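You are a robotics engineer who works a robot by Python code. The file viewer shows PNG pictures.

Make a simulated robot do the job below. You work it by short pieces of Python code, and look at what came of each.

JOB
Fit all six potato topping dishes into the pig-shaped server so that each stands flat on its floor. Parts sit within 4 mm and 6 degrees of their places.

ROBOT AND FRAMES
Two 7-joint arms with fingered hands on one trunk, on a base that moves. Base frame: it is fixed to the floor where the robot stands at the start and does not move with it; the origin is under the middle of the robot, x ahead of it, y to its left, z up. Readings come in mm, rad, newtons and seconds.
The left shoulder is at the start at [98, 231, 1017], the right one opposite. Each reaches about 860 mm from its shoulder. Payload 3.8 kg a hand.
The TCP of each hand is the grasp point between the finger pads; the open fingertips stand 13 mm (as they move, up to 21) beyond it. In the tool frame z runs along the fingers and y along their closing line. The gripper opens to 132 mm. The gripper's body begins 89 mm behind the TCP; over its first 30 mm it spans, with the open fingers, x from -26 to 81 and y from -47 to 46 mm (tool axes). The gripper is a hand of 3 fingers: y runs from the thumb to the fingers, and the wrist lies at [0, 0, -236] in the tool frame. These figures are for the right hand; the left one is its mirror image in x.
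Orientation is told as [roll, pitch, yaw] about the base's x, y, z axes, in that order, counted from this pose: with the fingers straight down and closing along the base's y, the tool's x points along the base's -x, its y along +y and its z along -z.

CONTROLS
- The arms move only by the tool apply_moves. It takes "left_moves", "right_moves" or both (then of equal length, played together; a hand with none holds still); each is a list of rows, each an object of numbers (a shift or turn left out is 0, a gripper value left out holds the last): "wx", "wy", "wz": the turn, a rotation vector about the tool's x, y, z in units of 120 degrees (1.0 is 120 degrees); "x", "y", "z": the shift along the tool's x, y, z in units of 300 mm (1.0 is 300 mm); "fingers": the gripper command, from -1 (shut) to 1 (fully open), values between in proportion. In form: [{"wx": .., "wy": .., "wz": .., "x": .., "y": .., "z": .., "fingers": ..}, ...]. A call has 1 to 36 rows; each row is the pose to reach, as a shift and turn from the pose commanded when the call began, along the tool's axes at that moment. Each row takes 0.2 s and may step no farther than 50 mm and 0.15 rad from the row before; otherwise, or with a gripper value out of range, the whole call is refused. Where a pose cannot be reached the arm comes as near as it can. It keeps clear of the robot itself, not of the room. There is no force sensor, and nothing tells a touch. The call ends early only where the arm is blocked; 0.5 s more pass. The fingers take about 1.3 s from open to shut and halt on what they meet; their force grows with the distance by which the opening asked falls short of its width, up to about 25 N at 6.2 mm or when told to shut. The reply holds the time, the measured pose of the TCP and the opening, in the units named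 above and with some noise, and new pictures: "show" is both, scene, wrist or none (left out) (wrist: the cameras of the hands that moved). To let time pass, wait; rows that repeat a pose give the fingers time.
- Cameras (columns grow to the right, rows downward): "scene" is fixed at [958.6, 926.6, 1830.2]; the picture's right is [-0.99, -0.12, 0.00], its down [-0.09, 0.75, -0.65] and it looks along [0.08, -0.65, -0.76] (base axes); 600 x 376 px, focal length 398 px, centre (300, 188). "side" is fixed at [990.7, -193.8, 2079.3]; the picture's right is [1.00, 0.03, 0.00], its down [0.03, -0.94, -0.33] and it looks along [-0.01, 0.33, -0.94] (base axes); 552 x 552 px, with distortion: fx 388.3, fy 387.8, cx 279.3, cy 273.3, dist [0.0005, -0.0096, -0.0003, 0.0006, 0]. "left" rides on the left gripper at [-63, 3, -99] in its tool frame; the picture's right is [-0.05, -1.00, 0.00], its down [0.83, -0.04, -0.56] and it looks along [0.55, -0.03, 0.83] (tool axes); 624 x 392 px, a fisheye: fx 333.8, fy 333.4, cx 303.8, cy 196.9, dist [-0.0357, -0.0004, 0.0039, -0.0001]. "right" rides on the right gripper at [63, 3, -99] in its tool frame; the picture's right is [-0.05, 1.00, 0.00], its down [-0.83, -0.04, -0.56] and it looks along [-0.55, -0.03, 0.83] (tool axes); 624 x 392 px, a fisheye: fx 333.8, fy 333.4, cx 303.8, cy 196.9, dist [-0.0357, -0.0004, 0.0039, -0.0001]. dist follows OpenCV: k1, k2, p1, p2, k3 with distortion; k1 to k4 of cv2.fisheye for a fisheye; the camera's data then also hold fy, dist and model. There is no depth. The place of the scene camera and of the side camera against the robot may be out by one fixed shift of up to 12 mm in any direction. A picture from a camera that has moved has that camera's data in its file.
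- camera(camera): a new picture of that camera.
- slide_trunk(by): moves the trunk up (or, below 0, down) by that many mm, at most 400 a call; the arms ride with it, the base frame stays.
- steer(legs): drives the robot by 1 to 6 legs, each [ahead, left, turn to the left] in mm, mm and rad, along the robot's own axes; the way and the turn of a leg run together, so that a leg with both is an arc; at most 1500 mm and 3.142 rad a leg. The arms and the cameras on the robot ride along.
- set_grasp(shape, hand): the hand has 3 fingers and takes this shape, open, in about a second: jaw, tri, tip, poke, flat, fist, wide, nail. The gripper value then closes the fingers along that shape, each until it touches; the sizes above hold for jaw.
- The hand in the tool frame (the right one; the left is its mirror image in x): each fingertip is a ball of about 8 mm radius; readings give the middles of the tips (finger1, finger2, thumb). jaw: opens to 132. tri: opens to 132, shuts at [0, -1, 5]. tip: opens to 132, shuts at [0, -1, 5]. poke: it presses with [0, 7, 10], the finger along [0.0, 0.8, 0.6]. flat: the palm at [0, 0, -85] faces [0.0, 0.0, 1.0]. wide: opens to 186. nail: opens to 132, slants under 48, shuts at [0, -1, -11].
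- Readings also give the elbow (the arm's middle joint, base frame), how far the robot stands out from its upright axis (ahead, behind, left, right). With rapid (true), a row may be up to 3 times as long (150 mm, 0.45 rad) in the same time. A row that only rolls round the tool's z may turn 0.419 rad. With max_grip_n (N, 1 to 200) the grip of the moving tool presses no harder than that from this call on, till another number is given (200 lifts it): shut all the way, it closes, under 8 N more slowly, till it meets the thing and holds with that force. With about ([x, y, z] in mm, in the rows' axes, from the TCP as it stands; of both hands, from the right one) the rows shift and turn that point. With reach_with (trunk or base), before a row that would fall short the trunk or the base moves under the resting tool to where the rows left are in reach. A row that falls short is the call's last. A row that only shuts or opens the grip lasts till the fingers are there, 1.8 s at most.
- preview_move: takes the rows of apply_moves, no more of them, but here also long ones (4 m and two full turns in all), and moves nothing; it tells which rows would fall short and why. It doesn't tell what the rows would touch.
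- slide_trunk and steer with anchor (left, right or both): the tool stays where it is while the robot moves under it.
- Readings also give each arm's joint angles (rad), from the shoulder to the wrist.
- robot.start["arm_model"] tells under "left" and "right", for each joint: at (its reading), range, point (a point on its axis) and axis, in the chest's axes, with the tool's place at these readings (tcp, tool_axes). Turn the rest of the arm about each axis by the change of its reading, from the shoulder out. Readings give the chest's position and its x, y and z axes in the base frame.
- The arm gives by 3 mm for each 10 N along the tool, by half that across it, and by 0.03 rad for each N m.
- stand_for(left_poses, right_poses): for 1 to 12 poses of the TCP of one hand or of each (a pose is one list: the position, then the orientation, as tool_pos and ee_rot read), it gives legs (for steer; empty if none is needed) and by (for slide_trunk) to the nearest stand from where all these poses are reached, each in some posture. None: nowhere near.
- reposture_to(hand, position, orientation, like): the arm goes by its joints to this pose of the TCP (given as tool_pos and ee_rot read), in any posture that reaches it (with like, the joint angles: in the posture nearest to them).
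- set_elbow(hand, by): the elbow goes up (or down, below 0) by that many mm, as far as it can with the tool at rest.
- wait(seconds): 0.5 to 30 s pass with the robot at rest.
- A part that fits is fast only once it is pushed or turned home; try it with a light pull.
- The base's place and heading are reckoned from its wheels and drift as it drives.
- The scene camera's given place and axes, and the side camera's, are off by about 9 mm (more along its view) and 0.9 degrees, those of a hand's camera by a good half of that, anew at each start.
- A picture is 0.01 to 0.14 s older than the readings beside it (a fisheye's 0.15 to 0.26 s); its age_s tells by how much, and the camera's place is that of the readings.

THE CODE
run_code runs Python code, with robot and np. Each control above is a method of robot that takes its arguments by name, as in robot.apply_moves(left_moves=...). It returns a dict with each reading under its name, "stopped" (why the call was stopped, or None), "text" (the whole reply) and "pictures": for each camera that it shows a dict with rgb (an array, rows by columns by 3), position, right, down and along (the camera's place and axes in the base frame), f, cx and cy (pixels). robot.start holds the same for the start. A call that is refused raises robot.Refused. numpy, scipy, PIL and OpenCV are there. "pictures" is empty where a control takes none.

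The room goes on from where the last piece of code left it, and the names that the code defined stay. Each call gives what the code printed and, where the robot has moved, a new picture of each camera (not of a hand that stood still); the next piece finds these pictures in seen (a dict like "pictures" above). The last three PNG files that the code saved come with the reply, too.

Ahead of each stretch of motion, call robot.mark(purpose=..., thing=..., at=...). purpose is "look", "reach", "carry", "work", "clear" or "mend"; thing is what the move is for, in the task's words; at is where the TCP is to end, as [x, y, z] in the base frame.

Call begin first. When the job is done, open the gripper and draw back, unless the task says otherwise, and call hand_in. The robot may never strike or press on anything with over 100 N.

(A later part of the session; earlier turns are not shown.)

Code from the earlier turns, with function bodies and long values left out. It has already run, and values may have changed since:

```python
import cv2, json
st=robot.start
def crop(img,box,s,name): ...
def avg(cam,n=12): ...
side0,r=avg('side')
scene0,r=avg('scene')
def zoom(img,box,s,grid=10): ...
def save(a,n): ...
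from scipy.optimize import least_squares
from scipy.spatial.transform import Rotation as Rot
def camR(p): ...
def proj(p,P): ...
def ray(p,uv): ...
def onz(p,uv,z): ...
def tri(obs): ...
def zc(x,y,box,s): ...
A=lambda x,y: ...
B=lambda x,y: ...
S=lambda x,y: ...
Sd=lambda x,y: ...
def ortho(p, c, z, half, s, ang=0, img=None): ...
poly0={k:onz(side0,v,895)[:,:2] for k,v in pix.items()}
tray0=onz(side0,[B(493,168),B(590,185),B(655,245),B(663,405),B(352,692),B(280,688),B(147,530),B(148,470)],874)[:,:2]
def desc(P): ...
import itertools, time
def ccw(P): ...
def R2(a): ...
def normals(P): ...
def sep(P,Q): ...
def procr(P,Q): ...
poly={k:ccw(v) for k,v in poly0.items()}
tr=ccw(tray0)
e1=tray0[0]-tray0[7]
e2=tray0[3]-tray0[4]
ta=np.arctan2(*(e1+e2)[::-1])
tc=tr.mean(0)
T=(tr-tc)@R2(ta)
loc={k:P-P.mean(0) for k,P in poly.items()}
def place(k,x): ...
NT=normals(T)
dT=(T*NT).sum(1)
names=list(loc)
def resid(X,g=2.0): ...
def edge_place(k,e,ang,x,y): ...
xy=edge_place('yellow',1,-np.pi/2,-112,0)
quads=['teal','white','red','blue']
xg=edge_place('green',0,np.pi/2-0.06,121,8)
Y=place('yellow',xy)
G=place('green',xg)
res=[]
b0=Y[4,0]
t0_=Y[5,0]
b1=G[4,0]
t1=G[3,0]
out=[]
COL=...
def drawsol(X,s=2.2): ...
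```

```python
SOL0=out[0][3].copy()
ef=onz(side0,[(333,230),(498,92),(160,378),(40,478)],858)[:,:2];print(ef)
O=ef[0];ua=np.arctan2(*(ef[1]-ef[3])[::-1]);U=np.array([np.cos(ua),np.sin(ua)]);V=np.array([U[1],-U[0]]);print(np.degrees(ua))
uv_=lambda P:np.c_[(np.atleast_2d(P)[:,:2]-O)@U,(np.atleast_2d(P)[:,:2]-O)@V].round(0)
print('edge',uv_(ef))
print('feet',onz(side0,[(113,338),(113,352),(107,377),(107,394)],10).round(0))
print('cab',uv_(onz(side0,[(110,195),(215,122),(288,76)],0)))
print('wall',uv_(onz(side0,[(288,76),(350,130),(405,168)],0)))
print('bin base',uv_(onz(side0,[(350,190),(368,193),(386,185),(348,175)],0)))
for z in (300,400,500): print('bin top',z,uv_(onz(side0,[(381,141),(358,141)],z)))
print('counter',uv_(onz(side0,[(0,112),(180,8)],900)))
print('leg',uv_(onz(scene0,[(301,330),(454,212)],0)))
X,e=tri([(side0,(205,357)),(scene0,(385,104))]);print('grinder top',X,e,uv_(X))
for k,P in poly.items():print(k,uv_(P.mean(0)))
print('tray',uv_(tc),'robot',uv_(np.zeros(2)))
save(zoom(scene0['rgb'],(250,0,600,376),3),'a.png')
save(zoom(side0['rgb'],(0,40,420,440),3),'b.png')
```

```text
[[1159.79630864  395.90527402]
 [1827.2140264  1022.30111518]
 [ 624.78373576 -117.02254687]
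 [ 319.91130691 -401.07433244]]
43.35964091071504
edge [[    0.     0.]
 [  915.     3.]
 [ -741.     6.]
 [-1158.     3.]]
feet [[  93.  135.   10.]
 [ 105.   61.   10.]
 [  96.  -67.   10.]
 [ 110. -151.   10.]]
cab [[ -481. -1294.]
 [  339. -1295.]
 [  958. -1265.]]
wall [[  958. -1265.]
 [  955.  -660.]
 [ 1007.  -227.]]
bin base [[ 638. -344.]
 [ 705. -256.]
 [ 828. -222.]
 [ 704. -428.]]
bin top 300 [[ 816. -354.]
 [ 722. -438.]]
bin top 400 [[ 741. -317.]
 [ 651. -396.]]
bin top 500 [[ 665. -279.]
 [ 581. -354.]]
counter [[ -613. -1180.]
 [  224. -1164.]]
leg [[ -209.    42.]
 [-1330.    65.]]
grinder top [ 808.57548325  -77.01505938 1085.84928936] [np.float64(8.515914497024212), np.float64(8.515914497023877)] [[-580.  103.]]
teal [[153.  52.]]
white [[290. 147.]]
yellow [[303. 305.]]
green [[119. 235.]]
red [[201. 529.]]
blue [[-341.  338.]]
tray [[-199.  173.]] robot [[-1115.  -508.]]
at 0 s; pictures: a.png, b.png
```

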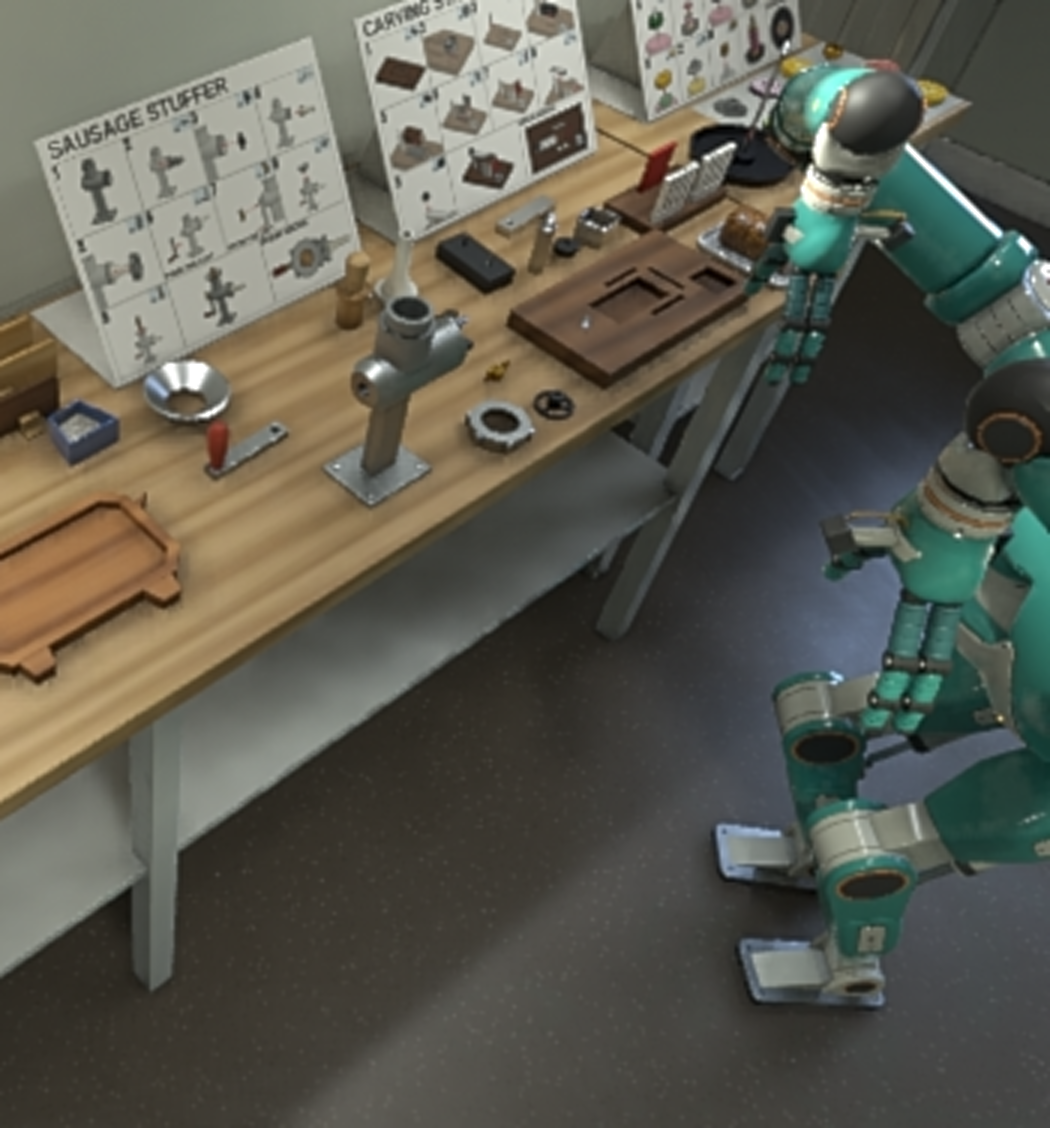

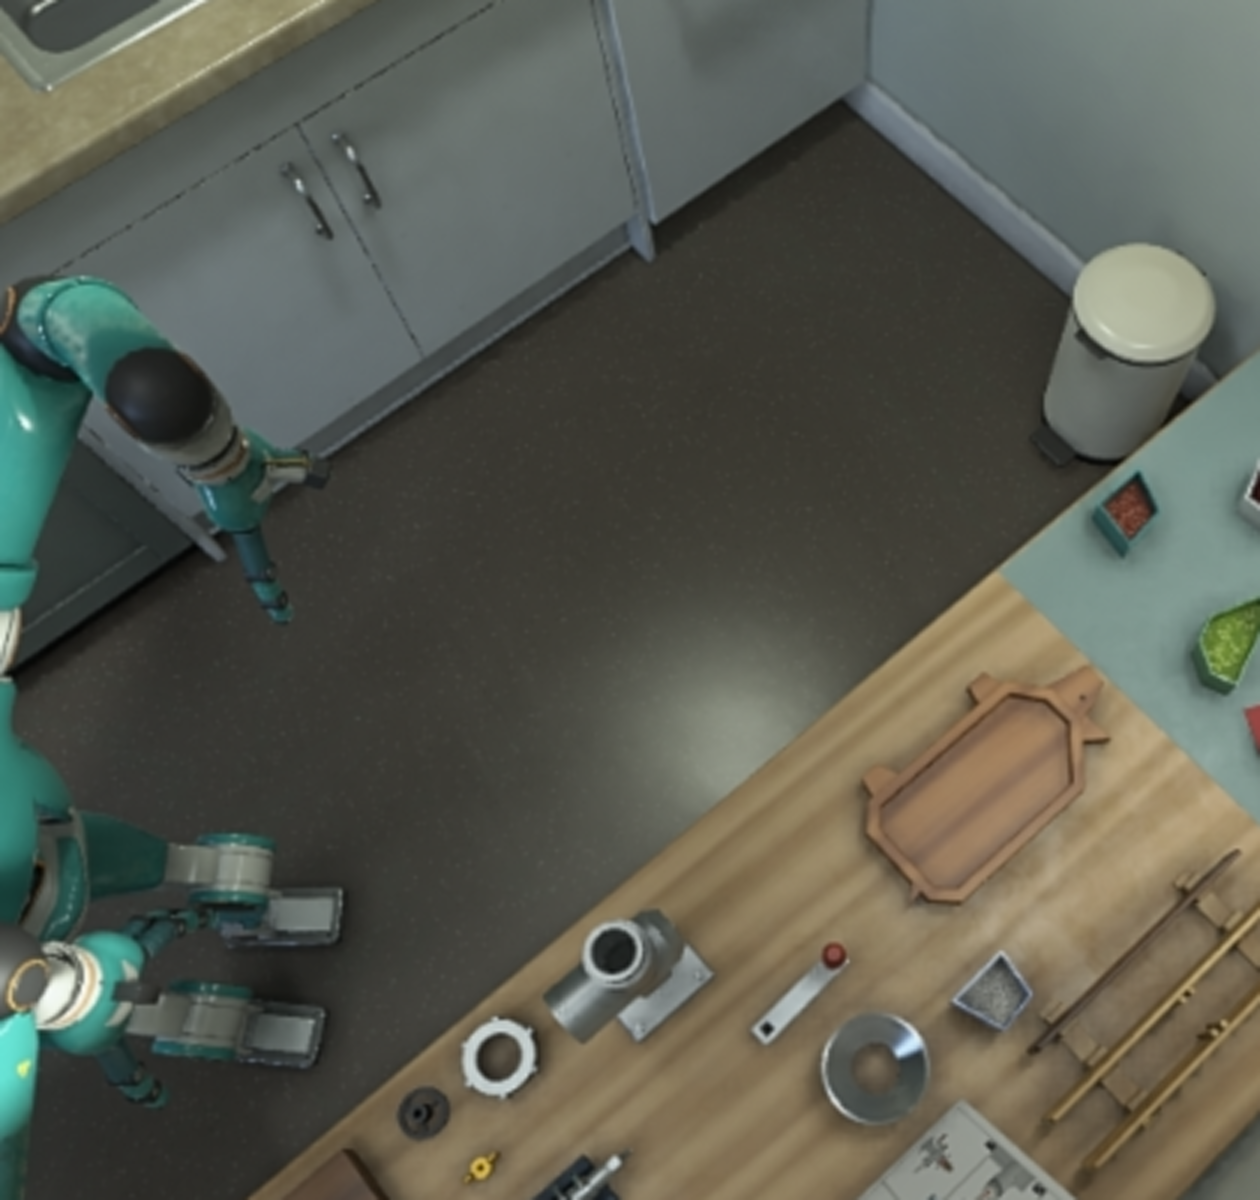

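```python
def wrap(a): return (a+np.pi)%(2*np.pi)-np.pi
R0=np.diag([-1.,1,-1])
def Rtool(rpy): return Rot.from_euler('xyz',rpy).as_matrix()@R0
def rpyof(R): return Rot.from_matrix(R@R0).as_euler('xyz')
HEAD=ua-np.pi/2
gedge={'green':(3,0),'white':(2,0),'blue':(3,1),'red':(3,1),'teal':(0,2),'yellow':(5,3)} # (two-finger edge, thumb edge)
plan0={}
for i,k in enumerate(names):
    P=poly[k];N=normals(P);x=SOL0[3*i:3*i+3];dth=wrap(x[2]+ta)
    n=N[gedge[k][0]];yaw=wrap(np.arctan2(n[1],n[0])-np.pi/2)
    tgt=tc+R2(ta)@x[:2]
    plan0[k]=(P.mean(0),yaw,tgt,wrap(yaw+dth))
    print(k,'pick',uv_(P.mean(0)),'yaw rel',round(np.degrees(wrap(yaw-HEAD))),'place',uv_(tgt),round(np.degrees(wrap(yaw+dth-HEAD))),'turn',round(np.degrees(dth)))
def pose(xy,z,yaw): return [float(xy[0]),float(xy[1]),float(z),0,0,float(yaw)]
def showstand(r):
    print({k:v for k,v in r.items() if k not in('pictures',)})
for ks in (['red'],['green','white','teal','yellow'],['green','white','teal','yellow','red']):
    L=[]
    for k in ks:
        a,y,b,y2=plan0[k];L+=[pose(a,885,y),pose(b,890,y2)]
    showstand(robot.stand_for(left_poses=L))
```

```text
teal pick [[153.  52.]] yaw rel 169 place [[-216.  145.]] 168 turn -1
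white pick [[290. 147.]] yaw rel 13 place [[-168.  203.]] 97 turn 84
yellow pick [[303. 305.]] yaw rel 150 place [[-287.  177.]] 87 turn -63
green pick [[119. 235.]] yaw rel -70 place [[-109.  172.]] 179 turn -111
red pick [[201. 529.]] yaw rel 109 place [[-160.  144.]] 159 turn 50
blue pick [[-341.  338.]] yaw rel 92 place [[-230.  207.]] -90 turn 177
{'stopped': None, 'text': 'legs: [[1125.0, 600.0, 0.0], [0.0, 0.0, -1.571]]\nby: 100.0', 'legs': [[1125.0, 600.0, 0.0], [0.0, 0.0, -1.571]], 'by': 100.0}
{'stopped': None, 'text': 'legs: [[825.0, 525.0, 0.0], [0.0, 0.0, -1.047]]\nby: 0.0', 'legs': [[825.0, 525.0, 0.0], [0.0, 0.0, -1.047]], 'by': 0.0}
{'stopped': None, 'text': 'legs: [[1050.0, 600.0, 0.0], [0.0, 0.0, -1.571]]\nby: -200.0', 'legs': [[1050.0, 600.0, 0.0], [0.0, 0.0, -1.571]], 'by': -200.0}
at 0 s; pictures: scene, side
```

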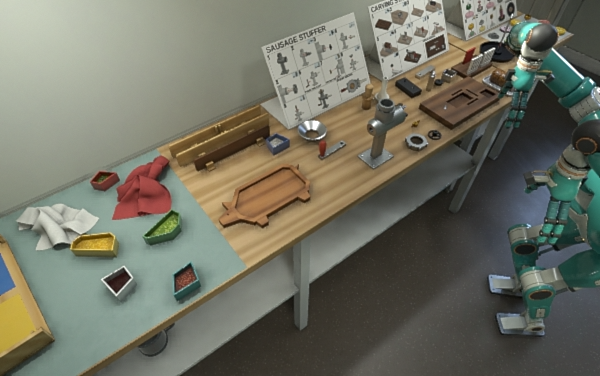

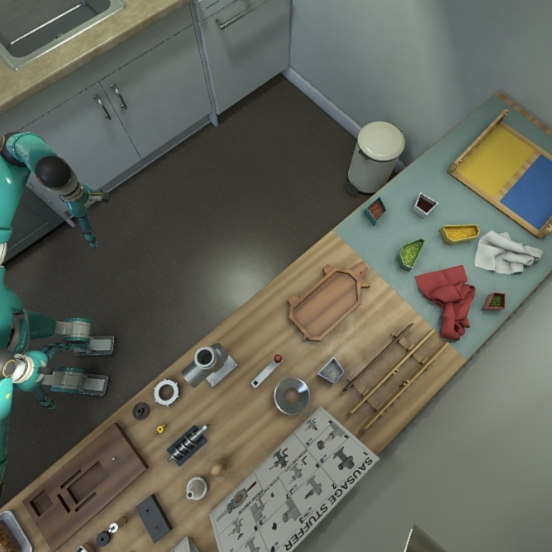

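```python
AM=robot.start['arm_model']
class Arm:
    def __init__(s,h):
        m=AM[h];s.q0=np.array(m['at']);s.rng=np.array(m['range']);s.pt=np.array(m['point']);s.ax=np.array(m['axis']);s.ax/=np.linalg.norm(s.ax,axis=1,keepdims=True)
        s.tcp=np.array(m['tcp']);s.R=np.array(m['tool_axes']).T
    def fk(s,q,full=False):
        R=np.eye(3);t=np.zeros(3);pts=[];axs=[]
        for i in range(7):
            pts.append(R@s.pt[i]+t);axs.append(R@s.ax[i])
            Ri=cv2.Rodrigues(s.ax[i]*(q[i]-s.q0[i]))[0]
            t=t+R@(s.pt[i]-Ri@s.pt[i]);R=R@Ri
        return (R@s.tcp+t,R@s.R,np.array(pts),np.array(axs)) if full else (R@s.tcp+t,R@s.R)
    def ik(s,p,R,q,it=60,margin=0.02):
        q=np.array(q,float);lo=s.rng[:,0]+margin;hi=s.rng[:,1]-margin;q=np.clip(q,lo,hi)
        for n in range(it):
            pp,RR,pts,axs=s.fk(q,True)
            e=np.r_[(p-pp)/300,cv2.Rodrigues(R@RR.T)[0].ravel()]
            if np.linalg.norm(e)<1e-4:break
            J=np.r_[np.cross(axs,pp-pts).T/300,axs.T];W=np.ones(7)
            for _ in range(4):
                Jw=J*W;dq=Jw.T@np.linalg.solve(Jw@Jw.T+1e-3*np.eye(6),e)
                bad=((q<=lo+1e-9)&(dq<0))|((q>=hi-1e-9)&(dq>0))
                if not bad.any():break
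                W[bad]=0
            q=np.clip(q+dq*min(1,0.4/np.abs(dq).max()),lo,hi)
        return q,np.linalg.norm(e[:3])*300,np.linalg.norm(e[3:])
arms={h:Arm(h) for h in('left','right')}
def chest(r): return np.array(r['chest position']),np.array(r['chest axes']).T
cp,cR=chest(st)
for h in arms:
    p,R=arms[h].fk(st[h+'_joint angles']);print(cp+cR@p,(cR@R).round(3))
def Rz(a): return Rot.from_euler('z',a).as_matrix()
def chest_at(u,v,dh,cp=cp,cR=cR):
    xy=O+u*U+v*V;Rb=Rz(HEAD+dh);return np.r_[xy,0]+Rb@cp,Rb@cR
def ikw(h,ch,P,Rw,q=None):
    return arms[h].ik(ch[1].T@(P-ch[0]),ch[1].T@Rw,arms[h].q0 if q is None else q)
def j7info(h,ch,xy,z):
    # solve with joint 7 free, returns error and j7 at yaw=HEAD
    a=arms[h];old=a.rng[6].copy();a.rng[6]=[-20,20]
    q,e,er=ikw(h,ch,np.r_[xy,z],Rtool([0,0,HEAD]));a.rng[6]=old
    return q,e,er
for (u,v,dh) in [(0,-240,0),(0,-240,-.3),(30,-240,-.4),(60,-230,-.5),(60,-224,-.76)]:
    ch=chest_at(u,v,dh);print('stand',u,v,dh)
    for k in names+['tray']:
        xy=tc if k=='tray' else plan0[k][0]
        for h in (['left','right'] if k in('blue','tray') else ['left']):
            s=''
            for z in(885,980):
                q,e,er=j7info(h,ch,xy,z);s+=f' z{z} e={e:.0f},{er:.2f} q={q.round(2)}'
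            print('  ',k,h,s)
for px in [(308,277),(400,208)]:
    d=ray(scene0,px)[0];o=scene0['position'];t=(45-(o[:2]-O)@V)/(d[:2]@V);print('shelf',o+t*d)
X,e=tri([(side0,(90,330)),(scene0,(543,276))]);print('knee',X,e)
```

```text
[ 456.61489383  307.42533254 1082.29026046] [[-1.    -0.    -0.001]
 [-0.     1.     0.002]
 [ 0.001  0.002 -1.   ]]
[ 420.81720222 -123.00182472 1058.34858103] [[-1.     0.001  0.   ]
 [ 0.     1.     0.   ]
 [-0.     0.    -1.   ]]
stand 0 -240 0
   teal left  z885 e=13,0.03 q=[ 2.95  1.35 -1.9   2.49 -0.97  1.27 -0.06] z980 e=0,0.00 q=[ 2.95  1.42 -1.57  2.37 -0.76  1.55 -0.07]
   white left  z885 e=0,0.00 q=[ 2.67  1.79 -1.8   2.28 -1.19  1.57 -0.58] z980 e=0,0.00 q=[ 2.83  1.74 -1.7   2.11 -1.01  1.8  -0.6 ]
   yellow left  z885 e=0,0.00 q=[ 2.52  1.45 -1.82  1.66 -1.2   1.52 -0.91] z980 e=0,0.00 q=[ 2.65  1.4  -1.75  1.5  -1.13  1.74 -0.95]
   green left  z885 e=0,0.00 q=[ 2.62  1.14 -1.78  1.91 -1.11  1.38 -0.37] z980 e=0,0.00 q=[ 2.75  1.14 -1.7   1.76 -0.98  1.59 -0.44]
   red left  z885 e=56,0.06 q=[ 2.32  0.52 -1.72  0.14 -1.14  1.69 -1.45] z980 e=75,0.06 q=[ 2.45  0.51 -1.67  0.05 -1.22  1.84 -1.48]
   blue left  z885 e=131,0.12 q=[ 2.57 -0.3  -1.68  0.05 -0.9   1.68 -0.65] z980 e=148,0.13 q=[ 2.71 -0.25 -1.63  0.05 -0.87  1.79 -0.65]
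   blue right  z885 e=0,0.00 q=[ 2.    1.39 -1.11  1.46  1.7  -1.79 -1.01] z980 e=0,0.00 q=[ 2.27  1.35 -1.2   1.29  1.75 -1.95 -1.06]
   tray left  z885 e=0,0.00 q=[ 2.72  0.21 -1.69  1.21 -0.92  1.38 -0.13] z980 e=0,0.00 q=[ 2.84  0.21 -1.63  1.02 -0.82  1.58 -0.22]
   tray right  z885 e=0,0.00 q=[ 2.09  1.43 -1.09  2.2   1.91 -1.7  -0.28] z980 e=0,0.00 q=[ 2.28  1.39 -1.02  2.03  2.08 -1.89 -0.28]
stand 0 -240 -0.3
   teal left  z885 e=60,0.12 q=[ 2.95  1.72 -1.86  2.49 -0.88  1.58  0.01] z980 e=11,0.02 q=[ 2.95  1.76 -1.42  2.49 -0.61  1.77  0.17]
   white left  z885 e=0,0.00 q=[ 2.8   2.35 -1.77  2.45 -1.22  1.9  -0.56] z980 e=37,0.05 q=[ 2.95  2.17 -1.68  2.32 -1.03  1.99 -0.42]
   yellow left  z885 e=0,0.00 q=[ 2.63  1.98 -1.88  1.89 -1.32  1.68 -0.85] z980 e=0,0.00 q=[ 2.79  1.9  -1.78  1.73 -1.25  1.94 -0.86]
   green left  z885 e=0,0.00 q=[ 2.67  1.62 -1.83  2.19 -1.18  1.49 -0.23] z980 e=0,0.00 q=[ 2.82  1.58 -1.74  2.03 -1.01  1.72 -0.27]
   red left  z885 e=0,0.00 q=[ 2.31  1.06 -1.81  0.54 -1.15  1.65 -1.32] z980 e=18,0.02 q=[ 2.42  0.85 -1.72  0.05 -1.3   1.89 -1.55]
   blue left  z885 e=63,0.06 q=[ 2.47 -0.06 -1.73  0.05 -1.    1.71 -0.63] z980 e=80,0.07 q=[ 2.63  0.18 -1.67  0.45 -0.96  1.72 -0.44]
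   blue right  z885 e=0,0.00 q=[ 2.18  0.84 -1.19  1.04  1.6  -1.79 -1.18] z980 e=0,0.00 q=[ 2.38  0.78 -1.22  0.8   1.65 -1.93 -1.29]
   tray left  z885 e=0,0.00 q=[ 2.7   0.6  -1.76  1.59 -0.98  1.31  0.11] z980 e=0,0.00 q=[ 2.82  0.62 -1.7   1.43 -0.86  1.51  0.03]
   tray right  z885 e=0,0.00 q=[ 2.19  0.98 -1.16  1.92  1.82 -1.72 -0.4 ] z980 e=0,0.00 q=[ 2.35  0.96 -1.08  1.76  1.96 -1.88 -0.44]
stand 30 -240 -0.4
   teal left  z885 e=68,0.14 q=[ 2.95  1.69 -1.83  2.49 -0.84  1.58  0.14] z980 e=17,0.02 q=[ 2.95  1.73 -1.38  2.49 -0.57  1.76  0.31]
   white left  z885 e=5,0.01 q=[ 2.85  2.43 -1.75  2.49 -1.18  1.99 -0.46] z980 e=50,0.06 q=[ 2.95  2.21 -1.63  2.4  -0.96  1.99 -0.26]
   yellow left  z885 e=0,0.00 q=[ 2.68  2.1  -1.88  1.97 -1.35  1.75 -0.77] z980 e=0,0.00 q=[ 2.59  2.01 -1.53  1.82 -1.24  1.99 -0.76]
   green left  z885 e=0,0.00 q=[ 2.69  1.69 -1.84  2.24 -1.18  1.52 -0.14] z980 e=0,0.00 q=[ 2.85  1.65 -1.75  2.08 -1.01  1.74 -0.17]
   red left  z885 e=0,0.00 q=[ 2.35  1.25 -1.85  0.79 -1.16  1.61 -1.18] z980 e=0,0.00 q=[ 2.46  1.08 -1.8   0.37 -1.23  1.85 -1.37]
   blue left  z885 e=56,0.05 q=[ 2.48  0.23 -1.73  0.53 -1.    1.57 -0.39] z980 e=79,0.07 q=[ 2.6   0.24 -1.68  0.45 -0.98  1.72 -0.41]
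   blue right  z885 e=0,0.00 q=[ 2.23  0.66 -1.21  0.77  1.57 -1.78 -1.36] z980 e=0,0.00 q=[ 2.46  0.49 -1.27  0.29  1.58 -1.91 -1.61]
   tray left  z885 e=0,0.00 q=[ 2.68  0.65 -1.78  1.58 -0.99  1.32  0.16] z980 e=0,0.00 q=[ 2.8   0.65 -1.72  1.43 -0.87  1.52  0.08]
   tray right  z885 e=0,0.00 q=[ 2.2   0.91 -1.16  1.83  1.79 -1.74 -0.53] z980 e=0,0.00 q=[ 2.35  0.89 -1.08  1.67  1.92 -1.9  -0.57]
stand 60 -230 -0.5
   teal left  z885 e=79,0.15 q=[ 2.95  1.61 -1.77  2.49 -0.77  1.56  0.31] z980 e=25,0.03 q=[ 2.95  1.68 -1.31  2.49 -0.5   1.75  0.48]
   white left  z885 e=21,0.05 q=[ 2.1   2.55 -1.2   2.49 -1.    1.68 -0.59] z980 e=60,0.05 q=[ 2.95  2.22 -1.54  2.49 -0.84  1.99 -0.04]
   yellow left  z885 e=0,0.00 q=[ 2.73  2.25 -1.85  2.08 -1.37  1.84 -0.67] z980 e=32,0.05 q=[ 2.95  2.13 -1.85  1.95 -1.29  1.99 -0.62]
   green left  z885 e=0,0.00 q=[ 2.71  1.76 -1.84  2.32 -1.17  1.54 -0.03] z980 e=0,0.00 q=[ 2.89  1.71 -1.74  2.15 -0.99  1.77 -0.05]
   red left  z885 e=0,0.00 q=[ 2.42  1.44 -1.9   1.03 -1.18  1.58 -1.04] z980 e=0,0.00 q=[ 2.54  1.35 -1.83  0.78 -1.24  1.81 -1.13]
   blue left  z885 e=52,0.05 q=[ 2.46  0.26 -1.74  0.47 -1.01  1.6  -0.37] z980 e=73,0.07 q=[ 2.59  0.3  -1.68  0.45 -1.    1.73 -0.36]
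   blue right  z885 e=0,0.00 q=[ 2.3   0.45 -1.24  0.42  1.55 -1.77 -1.59] z980 e=19,0.02 q=[ 2.45  0.51 -1.26  0.45  1.6  -1.89 -1.57]
   tray left  z885 e=0,0.00 q=[ 2.68  0.69 -1.79  1.6  -0.99  1.32  0.23] z980 e=0,0.00 q=[ 2.8   0.69 -1.74  1.44 -0.87  1.52  0.15]
   tray right  z885 e=0,0.00 q=[ 2.2   0.85 -1.16  1.76  1.77 -1.75 -0.64] z980 e=0,0.00 q=[ 2.36  0.83 -1.08  1.61  1.89 -1.91 -0.68]
stand 60 -224 -0.76
   teal left  z885 e=122,0.17 q=[ 2.95  2.12 -1.46  2.49 -0.54  1.97  0.41] z980 e=15,0.01 q=[ 0.34  1.94  1.57  2.49 -0.25  1.88  0.79]
   white left  z885 e=87,0.15 q=[ 2.36  2.55 -1.28  2.49 -0.96  1.99 -0.26] z980 e=147,0.15 q=[ 2.95  2.16 -1.22  2.49 -0.4   1.99  0.47]
   yellow left  z885 e=28,0.07 q=[ 2.48  2.55 -1.57  2.07 -1.36  1.99 -0.74] z980 e=16,0.02 q=[ 2.11  2.55 -1.15  1.94 -1.13  1.99 -0.81]
   green left  z885 e=0,0.00 q=[ 2.81  2.24 -1.8   2.49 -1.18  1.83  0.04] z980 e=0,0.00 q=[ 2.59  2.11 -1.28  2.3  -0.91  1.99  0.07]
   red left  z885 e=0,0.00 q=[ 2.65  1.94 -2.02  1.28 -1.37  1.68 -0.98] z980 e=0,0.00 q=[ 2.92  1.83 -2.08  1.09 -1.43  1.91 -1.04]
   blue left  z885 e=0,0.00 q=[ 2.44  0.58 -1.84  0.63 -1.03  1.59 -0.3 ] z980 e=10,0.01 q=[ 2.54  0.54 -1.75  0.45 -1.08  1.79 -0.36]
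   blue right  z885 e=50,0.03 q=[ 2.37  0.22 -1.3   0.45  1.63 -1.71 -1.58] z980 e=68,0.06 q=[ 2.5   0.27 -1.26  0.45  1.65 -1.83 -1.57]
   tray left  z885 e=0,0.00 q=[ 2.69  1.05 -1.85  1.9  -1.06  1.32  0.43] z980 e=0,0.00 q=[ 2.83  1.05 -1.78  1.75 -0.92  1.52  0.35]
   tray right  z885 e=0,0.00 q=[ 2.3   0.51 -1.2   1.48  1.74 -1.74 -0.82] z980 e=0,0.00 q=[ 2.45  0.49 -1.11  1.32  1.83 -1.88 -0.88]
shelf [1013.63304241  195.98720851  464.70104626]
shelf [ 663.70887303 -134.45303073  521.93731131]
knee [162.28362303  97.45396614 473.75430577] [np.float64(27.096251848879938), np.float64(27.096251848879998)]
at 0 s; pictures: none, as the robot has not moved
```

```python
L0=st['pictures']['left']
print('knee L',tri([(side0,(90,330)),(L0,(376,148))]));print('knee R',tri([(side0,(84,382)),(L0,(448,155))]))
print('foot L',tri([(side0,(114,345)),(L0,(353,116))]))
gedge['green']=(0,3)
def mkplan(k):
    i=names.index(k);P=poly[k];N=normals(P);x=SOL0[3*i:3*i+3];dth=wrap(x[2]+ta)
    n=N[gedge[k][0]];yaw=wrap(np.arctan2(n[1],n[0])-np.pi/2)
    return (P.mean(0),yaw,tc+R2(ta)@x[:2],wrap(yaw+dth))
plan0={k:mkplan(k) for k in names}
def test(u,v,dh,ks):
    ch=chest_at(u,v,dh);s=f'{u},{v},{dh} knee v={v+215*np.cos(dh)+150*abs(np.sin(dh)):.0f} |'
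    for k in ks:
        h='right' if k=='blue' else 'left'
        a,y,b,y2=plan0[k];s+=' '+k
        for xy,yy in((a,y),(b,y2)):
            es=[]
            for z in(885,965):
                q,e,er=j7info(h,ch,xy,z);es.append(e+100*er)
            j7=q[6]+(1 if h=='left' else -1)*wrap(yy-HEAD)
            s+=f' [{max(es):.0f} j4={q[3]:.1f} j7={j7:.1f}]'
    print(s)
for c in [(-40,-220,-.15),(0,-220,-.15),(-40,-230,-.25),(0,-235,-.25),(-60,-240,-.3),(0,-210,-.1),(-20,-225,-.2)]:
    test(*c,['green','white','blue','red','yellow'])
for c in [(-40,-300,-.15),(-20,-300,-.2),(-60,-280,0),(-80,-260,0)]:
    test(*c,['teal','yellow'])
```

```text
knee L (array([163.1007711 , 103.46665838, 408.51972125]), [np.float64(2.9113698182216896), np.float64(2.9113698182217083)])
knee R (array([ 163.03188706, -113.87732846,  394.46983302]), [np.float64(5.3321002049837585), np.float64(5.33210020498382)])
foot L (array([101.50606355, 101.10175286,  -5.827917  ]), [np.float64(3.607933984489907), np.float64(3.6079339844899883)])
-40,-220,-0.15 knee v=15 | green [0 j4=2.0 j7=1.5] [0 j4=1.8 j7=-0.0] white [0 j4=2.2 j7=-0.4] [0 j4=1.5 j7=1.6] blue [0 j4=1.3 j7=-2.6] [0 j4=1.9 j7=1.2] red [25 j4=0.1 j7=0.3] [0 j4=1.7 j7=2.9] yellow [0 j4=1.7 j7=1.7] [0 j4=1.1 j7=1.4]
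0,-220,-0.15 knee v=15 | green [0 j4=2.0 j7=1.6] [0 j4=1.7 j7=-0.0] white [0 j4=2.3 j7=-0.3] [0 j4=1.4 j7=1.6] blue [0 j4=1.3 j7=-2.7] [0 j4=1.9 j7=1.1] red [25 j4=0.1 j7=0.4] [0 j4=1.6 j7=2.8] yellow [0 j4=1.7 j7=1.8] [0 j4=0.8 j7=1.3]
-40,-230,-0.25 knee v=15 | green [0 j4=2.1 j7=1.5] [0 j4=1.9 j7=0.0] white [0 j4=2.3 j7=-0.5] [0 j4=1.6 j7=1.7] blue [0 j4=1.1 j7=-2.7] [0 j4=1.7 j7=1.1] red [18 j4=0.2 j7=0.3] [0 j4=1.8 j7=2.9] yellow [0 j4=1.7 j7=1.7] [0 j4=1.2 j7=1.5]
0,-235,-0.25 knee v=10 | green [0 j4=2.0 j7=1.6] [0 j4=1.8 j7=0.0] white [0 j4=2.3 j7=-0.3] [0 j4=1.5 j7=1.7] blue [0 j4=1.0 j7=-2.8] [0 j4=1.7 j7=1.0] red [19 j4=0.1 j7=0.4] [0 j4=1.6 j7=2.9] yellow [0 j4=1.8 j7=1.8] [0 j4=0.9 j7=1.4]
-60,-240,-0.3 knee v=10 | green [0 j4=2.1 j7=1.5] [0 j4=2.0 j7=0.0] white [77 j4=2.3 j7=-0.4] [0 j4=1.7 j7=1.7] blue [0 j4=0.9 j7=-2.7] [0 j4=1.6 j7=1.1] red [19 j4=0.1 j7=0.2] [0 j4=1.9 j7=2.9] yellow [0 j4=1.7 j7=1.6] [0 j4=1.3 j7=1.5]
0,-210,-0.1 knee v=19 | green [0 j4=2.0 j7=1.6] [0 j4=1.7 j7=-0.0] white [0 j4=2.3 j7=-0.3] [0 j4=1.4 j7=1.6] blue [0 j4=1.4 j7=-2.6] [0 j4=2.0 j7=1.2] red [26 j4=0.1 j7=0.4] [0 j4=1.6 j7=2.8] yellow [0 j4=1.7 j7=1.8] [0 j4=0.7 j7=1.3]
-20,-225,-0.2 knee v=16 | green [0 j4=2.0 j7=1.6] [0 j4=1.8 j7=-0.0] white [0 j4=2.3 j7=-0.3] [0 j4=1.5 j7=1.7] blue [0 j4=1.2 j7=-2.7] [0 j4=1.8 j7=1.1] red [20 j4=0.1 j7=0.3] [0 j4=1.7 j7=2.9] yellow [0 j4=1.7 j7=1.7] [0 j4=1.0 j7=1.4]
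-40,-300,-0.15 knee v=-65 | teal [7 j4=2.4 j7=2.8] [0 j4=1.3 j7=2.8] yellow [0 j4=1.3 j7=1.5] [0 j4=0.7 j7=1.2]
-20,-300,-0.2 knee v=-59 | teal [14 j4=2.4 j7=2.8] [0 j4=1.2 j7=2.8] yellow [0 j4=1.4 j7=1.6] [0 j4=0.6 j7=1.2]
-60,-280,0 knee v=-65 | teal [0 j4=2.3 j7=2.7] [0 j4=1.2 j7=2.7] yellow [0 j4=1.3 j7=1.4] [0 j4=0.6 j7=1.1]
-80,-260,0 knee v=-45 | teal [13 j4=2.4 j7=2.7] [0 j4=1.4 j7=2.8] yellow [0 j4=1.3 j7=1.4] [0 j4=0.9 j7=1.2]
at 0 s; pictures: none, as the robot has not moved
```

```python
def arc_leg(xy,th):
    Vm=np.array([[np.sin(th),-(1-np.cos(th))],[1-np.cos(th),np.sin(th)]])/th
    return np.linalg.solve(Vm,xy)
goal=O-15*U-210*V;th=HEAD-0.15
leg=arc_leg(goal,th);print(goal,th,leg)
for t in np.linspace(0.01,1,11):
    a=th*t;Vm=np.array([[np.sin(a),-(1-np.cos(a))],[1-np.cos(a),np.sin(a)]])/a
    p=Vm@leg*t
    print(round(t,1),'base',uv_(p),'Rhand',uv_(p+R2(a)@[422,-123]),'Relbow',uv_(p+R2(a)@[354,-378]),'Rknee',uv_(p+R2(a)@[175,-160]),'Lelb',uv_(p+R2(a)@[248,540]))
def rows_from(p0,R0_,poses,fing=None):
    rows=[]
    for i,(p,R) in enumerate(poses):
        d=R0_.T@(np.asarray(p)-p0)/300;w=Rot.from_matrix(R0_.T@R).as_rotvec()/np.radians(120)
        row=dict(x=float(d[0]),y=float(d[1]),z=float(d[2]),wx=float(w[0]),wy=float(w[1]),wz=float(w[2]))
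        if fing is not None and fing[i] is not None: row['fingers']=float(fing[i])
        rows.append(row)
    return rows
def torobot(xy,z,yaw): return np.r_[R2(-th)@(xy-goal),z],Rtool([0,0,yaw-th])
a,y,b,y2=plan0['red']
p0=np.array(st['left_tool_pos']);Rs=Rtool(st['left_ee_rot'])
r=robot.preview_move(left_moves=rows_from(p0,Rs,[torobot(a,965,y),torobot(a,885,y),torobot(b,965,y2),torobot(b,885,y2)]));print(r['text'])
```

```text
[1004.70956772  538.28892052] -0.9640278304204866 [666.2037537  980.22435077]
0.0 base [[-1103.  -511.]] Rhand [[-885. -130.]] Relbow [[-1111.     7.]] Rknee [[-1088.  -274.]] Lelb [[-550. -728.]]
0.1 base [[-988. -530.]] Rhand [[-806. -129.]] Relbow [[-1044.   -15.]] Rknee [[-995. -293.]] Lelb [[-416. -693.]]
0.2 base [[-871. -537.]] Rhand [[-728. -121.]] Relbow [[-976.  -30.]] Rknee [[-901. -302.]] Lelb [[-286. -645.]]
0.3 base [[-753. -533.]] Rhand [[-651. -106.]] Relbow [[-906.  -39.]] Rknee [[-806. -302.]] Lelb [[-161. -585.]]
0.4 base [[-637. -519.]] Rhand [[-576.  -83.]] Relbow [[-837.  -41.]] Rknee [[-711. -293.]] Lelb [[ -43. -514.]]
0.5 base [[-523. -493.]] Rhand [[-503.  -54.]] Relbow [[-767.  -36.]] Rknee [[-618. -276.]] Lelb [[  68. -432.]]
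0.6 base [[-411. -456.]] Rhand [[-434.  -17.]] Relbow [[-698.  -25.]] Rknee [[-527. -249.]] Lelb [[ 171. -339.]]
0.7 base [[-304. -409.]] Rhand [[-368.   26.]] Relbow [[-630.   -7.]] Rknee [[-439. -214.]] Lelb [[ 265. -237.]]
0.8 base [[-201. -352.]] Rhand [[-307.   75.]] Relbow [[-565.   17.]] Rknee [[-354. -171.]] Lelb [[ 348. -126.]]
0.9 base [[-105. -285.]] Rhand [[-251.  129.]] Relbow [[-502.   47.]] Rknee [[-274. -119.]] Lelb [[421.  -8.]]
1.0 base [[ -15. -210.]] Rhand [[-200.  189.]] Relbow [[-442.   84.]] Rknee [[-199.  -61.]] Lelb [[482. 116.]]
left hand would fall short: row 1, 3, 4 (row 1: the arm is stretched; short by 14.0 mm and 0.105 rad; the last pose is in reach with the trunk moved by 100.0 mm; with reach_with the robot looks for a place from which the rows are in reach)
left fingertips at the last pose, as now bent (base frame): [[345.0, -159.0, 880.0], [368.0, -165.0, 880.0], [389.0, -16.0, 881.0]]
at 0 s; pictures: scene, side
```

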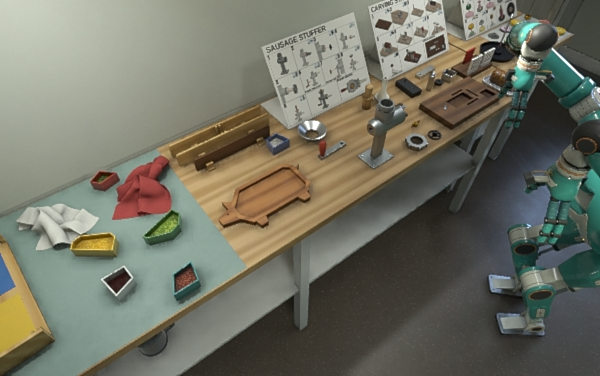

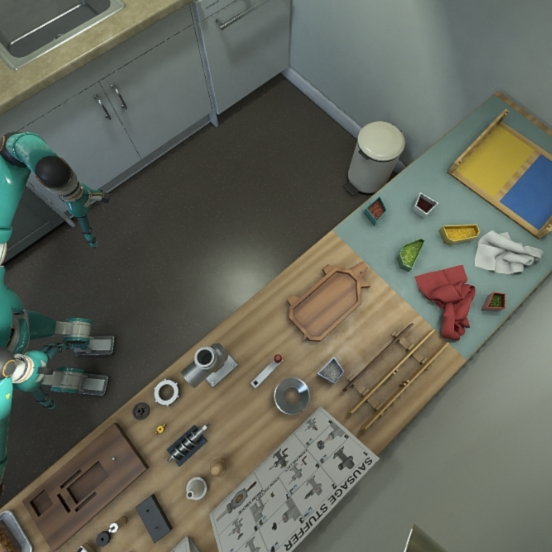

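```python
LOG=[]
def rd(r,hs=('left','right')):
    global last
    last=r;LOG.append(r)
    print('stopped',r['stopped'],'t',r.get('time_s'))
    for h in hs:
        print(h,r[h+'_tool_pos'],r[h+'_ee_rot'],'w',r[h+'_gripper_width'],'q',r[h+'_joint angles'],'elb',r[h+'_elbow'])
    print('base',r['robot x, y, heading'],'chest',r['chest position'],'trunk',r['trunk travel left (down, up)'])
robot.mark(purpose='reach',thing='green topping dish',at=[1408,307,885])
r=robot.slide_trunk(by=100);rd(r);print(r['chest axes'],r['stands out'])
```

```text
stopped None t 2.3
left [457.0, 308.0, 1182.2] [-0.002, 0.001, -0.001] w 131.6 q [2.594, 1.442, -1.532, 1.517, -1.058, 2.011, -0.86] elb [241.4, 456.8, 1281.5]
right [422.0, -123.4, 1157.9] [0.001, 0.0, -0.001] w 131.7 q [2.318, 1.056, -1.028, 1.688, 2.093, -2.012, -0.234] elb [334.8, -373.5, 1252.9]
base [-0.5, -0.1, 0.001] chest [34.3, 0.2, 1096.9] trunk [-396.0, 85.0]
[[0.9116, 0.0, -0.4111], [0.0, 1.0, 0.0], [0.4111, 0.0, 0.9116]] [545.0, 280.0, 531.0, 445.0]
at 2 s; pictures: scene, right, left, side
```

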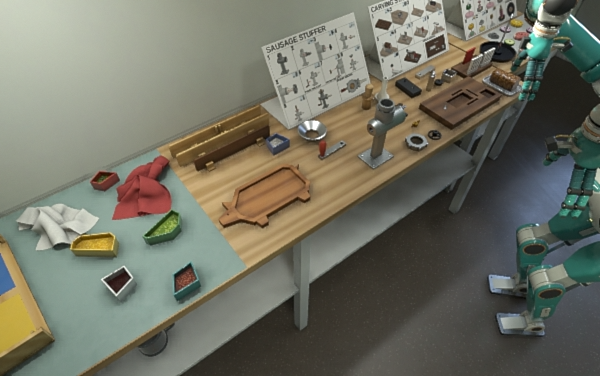

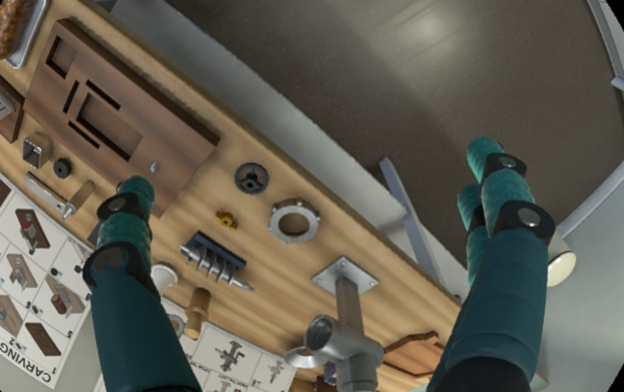

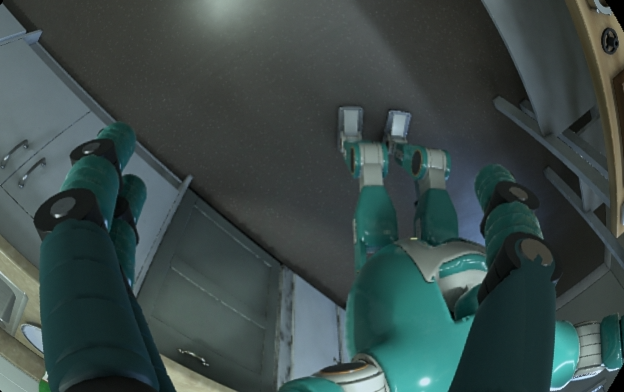

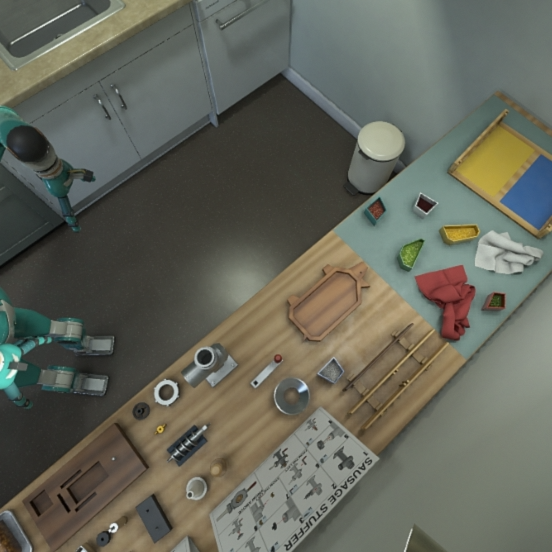

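```python
cp1,cR1=chest(last)
L1=seen['left'];print('knee L',tri([(seen['side'],(81,331)),(L1,(372,143))]));print('knee R',tri([(seen['side'],(69,380)),(L1,(436,150))]))
def test(u,v,dh,ks,cpp=cp1,cRR=cR1):
    ch=chest_at(u,v,dh,cpp,cRR);s=f'{u},{v},{dh} knee v={v+150*np.cos(dh)+150*abs(np.sin(dh)):.0f} |'
    for k in ks:
        h='right' if k=='blue' else 'left'
        a,y,b,y2=plan0[k];s+=' '+k
        for xy,yy in((a,y),(b,y2)):
            es=[]
            for z in(885,960):
                q,e,er=j7info(h,ch,xy,z);es.append(e+100*er)
            j7=q[6]+(1 if h=='left' else -1)*wrap(yy-HEAD)
            s+=f' [{es[0]:.0f},{es[1]:.0f} j4={q[3]:.1f} j7={j7:.1f}]'
    print(s)
for c in [(-15,-210,-.15),(-15,-185,-.15),(-15,-175,-.05),(-60,-180,-.1),(-15,-195,-.25),(40,-175,0),(60,-185,-.1),(-100,-170,0)]:
    test(*c,['green','white','blue','red','teal','yellow'])
```

```text
knee L (array([137.99887582,  94.99756124, 428.0775585 ]), [np.float64(5.655706103690128), np.float64(5.655706103690228)])
knee R (array([ 131.22491327, -108.58118503,  428.99183626]), [np.float64(7.939436236081757), np.float64(7.939436236081805)])
-15,-210,-0.15 knee v=-39 | green [0,0 j4=2.1 j7=1.6] [0,0 j4=1.9 j7=0.0] white [0,0 j4=2.4 j7=-0.4] [0,0 j4=1.6 j7=1.7] blue [0,0 j4=1.4 j7=-2.6] [0,0 j4=2.0 j7=1.1] red [1,8 j4=0.4 j7=0.5] [0,0 j4=1.7 j7=2.9] teal [74,62 j4=2.5 j7=2.8] [0,0 j4=1.5 j7=3.0] yellow [0,0 j4=1.8 j7=1.7] [0,0 j4=1.0 j7=1.4]
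-15,-185,-0.15 knee v=-14 | green [0,0 j4=2.2 j7=1.7] [0,0 j4=1.9 j7=0.1] white [9,1 j4=2.5 j7=-0.3] [0,0 j4=1.6 j7=1.7] blue [0,0 j4=1.5 j7=-2.6] [0,0 j4=2.1 j7=1.2] red [0,0 j4=0.7 j7=0.6] [0,0 j4=1.8 j7=3.0] teal [91,80 j4=2.5 j7=2.8] [0,0 j4=1.6 j7=3.1] yellow [0,0 j4=1.9 j7=1.8] [0,0 j4=1.1 j7=1.5]
-15,-175,-0.05 knee v=-18 | green [0,0 j4=2.2 j7=1.6] [0,0 j4=1.9 j7=0.0] white [3,0 j4=2.5 j7=-0.3] [0,0 j4=1.5 j7=1.7] blue [0,0 j4=1.7 j7=-2.5] [0,0 j4=2.2 j7=1.3] red [0,0 j4=0.4 j7=0.5] [0,0 j4=1.7 j7=2.9] teal [78,69 j4=2.5 j7=2.8] [0,0 j4=1.5 j7=3.0] yellow [0,0 j4=1.9 j7=1.8] [0,0 j4=1.0 j7=1.4]
-60,-180,-0.1 knee v=-16 | green [0,0 j4=2.2 j7=1.5] [0,0 j4=2.0 j7=0.1] white [0,0 j4=2.4 j7=-0.5] [0,0 j4=1.8 j7=1.7] blue [0,0 j4=1.6 j7=-2.4] [0,0 j4=2.1 j7=1.3] red [0,0 j4=0.6 j7=0.5] [0,0 j4=1.9 j7=3.0] teal [98,83 j4=2.5 j7=2.7] [0,0 j4=1.7 j7=3.1] yellow [0,0 j4=1.9 j7=1.6] [0,0 j4=1.3 j7=1.5]
-15,-195,-0.25 knee v=-13 | green [0,0 j4=2.3 j7=1.7] [0,0 j4=2.0 j7=0.1] white [14,5 j4=2.5 j7=-0.3] [0,0 j4=1.7 j7=1.8] blue [0,0 j4=1.3 j7=-2.6] [0,0 j4=2.0 j7=1.1] red [0,0 j4=0.8 j7=0.7] [0,0 j4=1.9 j7=3.0] teal [106,92 j4=2.5 j7=2.8] [0,0 j4=1.7 j7=3.1] yellow [0,0 j4=2.0 j7=1.8] [0,0 j4=1.2 j7=1.6]
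40,-175,0 knee v=-25 | green [0,0 j4=2.0 j7=1.7] [0,0 j4=1.6 j7=-0.0] white [4,0 j4=2.5 j7=-0.2] [0,0 j4=1.2 j7=1.6] blue [0,0 j4=1.6 j7=-2.6] [0,0 j4=2.3 j7=1.1] red [5,13 j4=0.5 j7=0.7] [0,0 j4=1.5 j7=2.8] teal [47,38 j4=2.5 j7=3.0] [0,0 j4=1.2 j7=2.9] yellow [0,0 j4=1.9 j7=1.9] [6,6 j4=0.4 j7=1.2]
60,-185,-0.1 knee v=-21 | green [0,0 j4=2.1 j7=1.7] [0,0 j4=1.6 j7=0.0] white [15,5 j4=2.5 j7=-0.1] [0,0 j4=1.2 j7=1.6] blue [0,0 j4=1.5 j7=-2.7] [0,0 j4=2.1 j7=1.0] red [0,0 j4=0.3 j7=0.6] [0,0 j4=1.4 j7=2.9] teal [48,39 j4=2.5 j7=3.1] [0,0 j4=1.1 j7=2.9] yellow [0,0 j4=1.9 j7=2.0] [5,8 j4=0.3 j7=1.2]
-100,-170,0 knee v=-20 | green [0,0 j4=2.2 j7=1.4] [0,0 j4=2.1 j7=0.0] white [0,0 j4=2.3 j7=-0.7] [0,0 j4=1.8 j7=1.7] blue [0,0 j4=1.8 j7=-2.3] [0,0 j4=2.2 j7=1.5] red [0,6 j4=0.1 j7=0.3] [0,0 j4=2.0 j7=2.9] teal [87,72 j4=2.5 j7=2.5] [0,0 j4=1.8 j7=3.1] yellow [0,0 j4=1.8 j7=1.5] [0,0 j4=1.4 j7=1.5]
at 2 s; pictures: none, as the robot has not moved
```

```python
goal=O-45*U-197*V;th=HEAD-0.12
leg=arc_leg(goal,th);print(goal,th,leg)
r=robot.steer(legs=[[float(leg[0]),float(leg[1]),float(th)]]);rd(r);print(r['text'][:300])
```

```text
[991.82329554 508.23989409] -0.9340278304204865 [681.29128162 933.93713863]
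stopped stopped in leg 1: the robot was blocked (the scanner: something stands in the base's way); the commanded pose is now the measured one t 15.2
left [1474.0, 321.2, 1183.3] [-0.002, 0.002, -0.92] w 131.6 q [2.594, 1.442, -1.531, 1.518, -1.058, 2.011, -0.859] elb [1462.1, 584.3, 1279.8]
right [1111.1, 89.3, 1159.0] [0.002, -0.001, -0.921] w 131.7 q [2.32, 1.058, -1.028, 1.688, 2.093, -2.012, -0.234] elb [860.9, 6.4, 1256.0]
base [952.4, 499.0, -0.915] chest [974.3, 472.0, 1097.6] trunk [-397.0, 85.0]
time_s: 15.2
left_tool_pos: [1474.0, 321.2, 1183.3]
left_ee_rot: [-0.002, 0.002, -0.92]
left_gripper_width: 131.6
left_shape: jaw
left_fingertips: [[-12.1, 74.2, 5.3], [12.2, 74.1, 5.2], [0.3, -74.2, 3.4]]
left_joint angles: [2.594, 1.442, -1.531, 1.518, -1.058, 2.011, -0.859]
left_elbow: [1462.1, 5
at 15 s; pictures: scene, right, left, side
```

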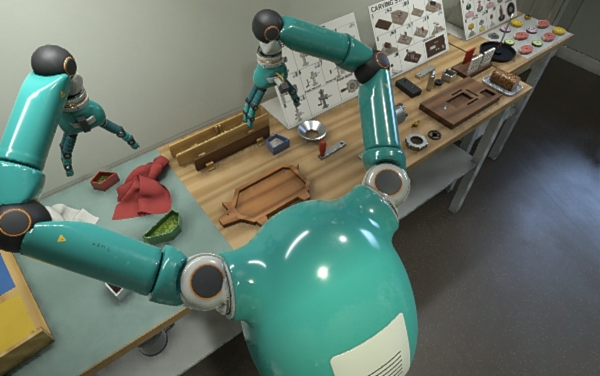

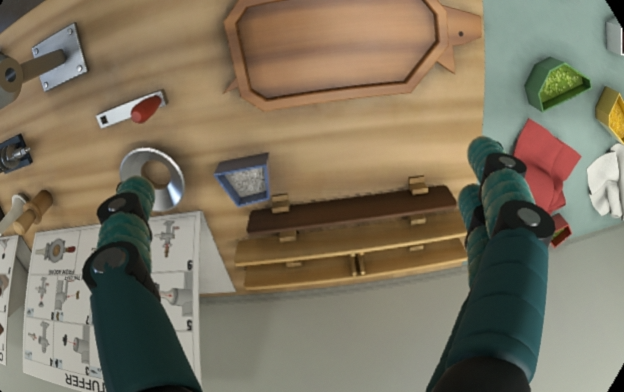

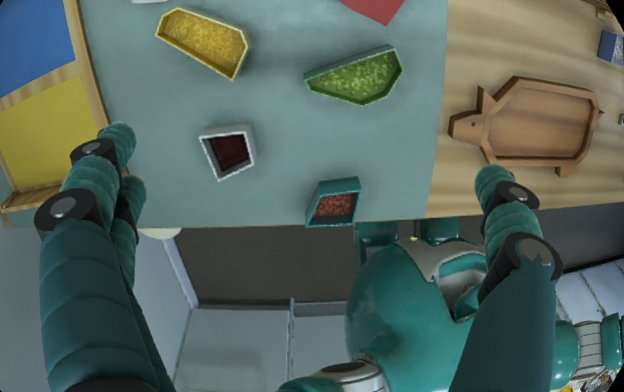

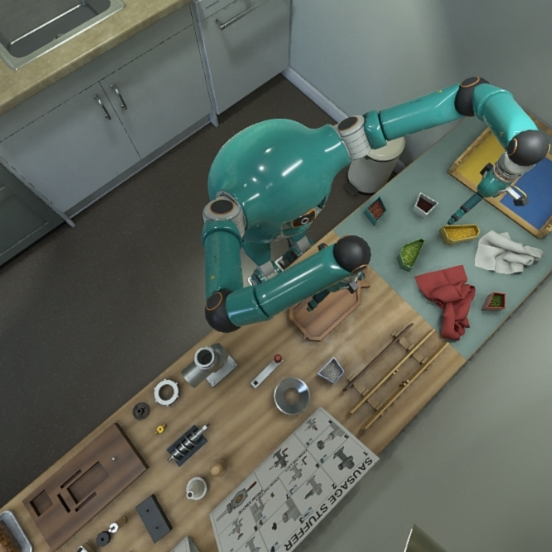

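```python
VIEWS=[]
def shot(cam,n=6,tag=''):
    ps=[robot.camera(camera=cam)['pictures'][cam] for i in range(n)]
    p=dict(ps[-1]);fl=np.mean([q['rgb'].astype(np.float32) for q in ps],0)
    p['flt']=fl;p['rgb']=np.clip(fl+.5,0,255).astype(np.uint8)
    for k in('position','right','down','along'):p[k]=np.mean([q[k] for q in ps],0)
    p['psd']=np.std([q['position'] for q in ps],0);p['asd']=np.std([q['along'] for q in ps],0)
    p['cam']=cam;p['tag']=tag;p['read']=last
    VIEWS.append(p);print('view',len(VIEWS)-1,cam,tag,p['position'].round(1),p['psd'].round(2),p['asd'].round(4))
    return p
vL=shot('left',tag='arrive');vR=shot('right',tag='arrive')
print(uv_(np.array(last['robot x, y, heading'][:2])))
save(zoom(vL['rgb'],(130,0,624,250),3),'a.png');save(zoom(vR['rgb'],(190,0,624,270),3),'b.png')
print(robot.camera(camera='left').keys())
```

```text
view 0 left arrive [1515.2  275.3 1280.7] [0. 0. 0.] [0. 0. 0.]
view 1 right arrive [1073.7  142.5 1257.4] [0. 0. 0.] [0. 0. 0.]
[[ -80. -217.]]
dict_keys(['stopped', 'text', 'taken', 'pictures'])
at 15 s; pictures: a.png, b.png
```

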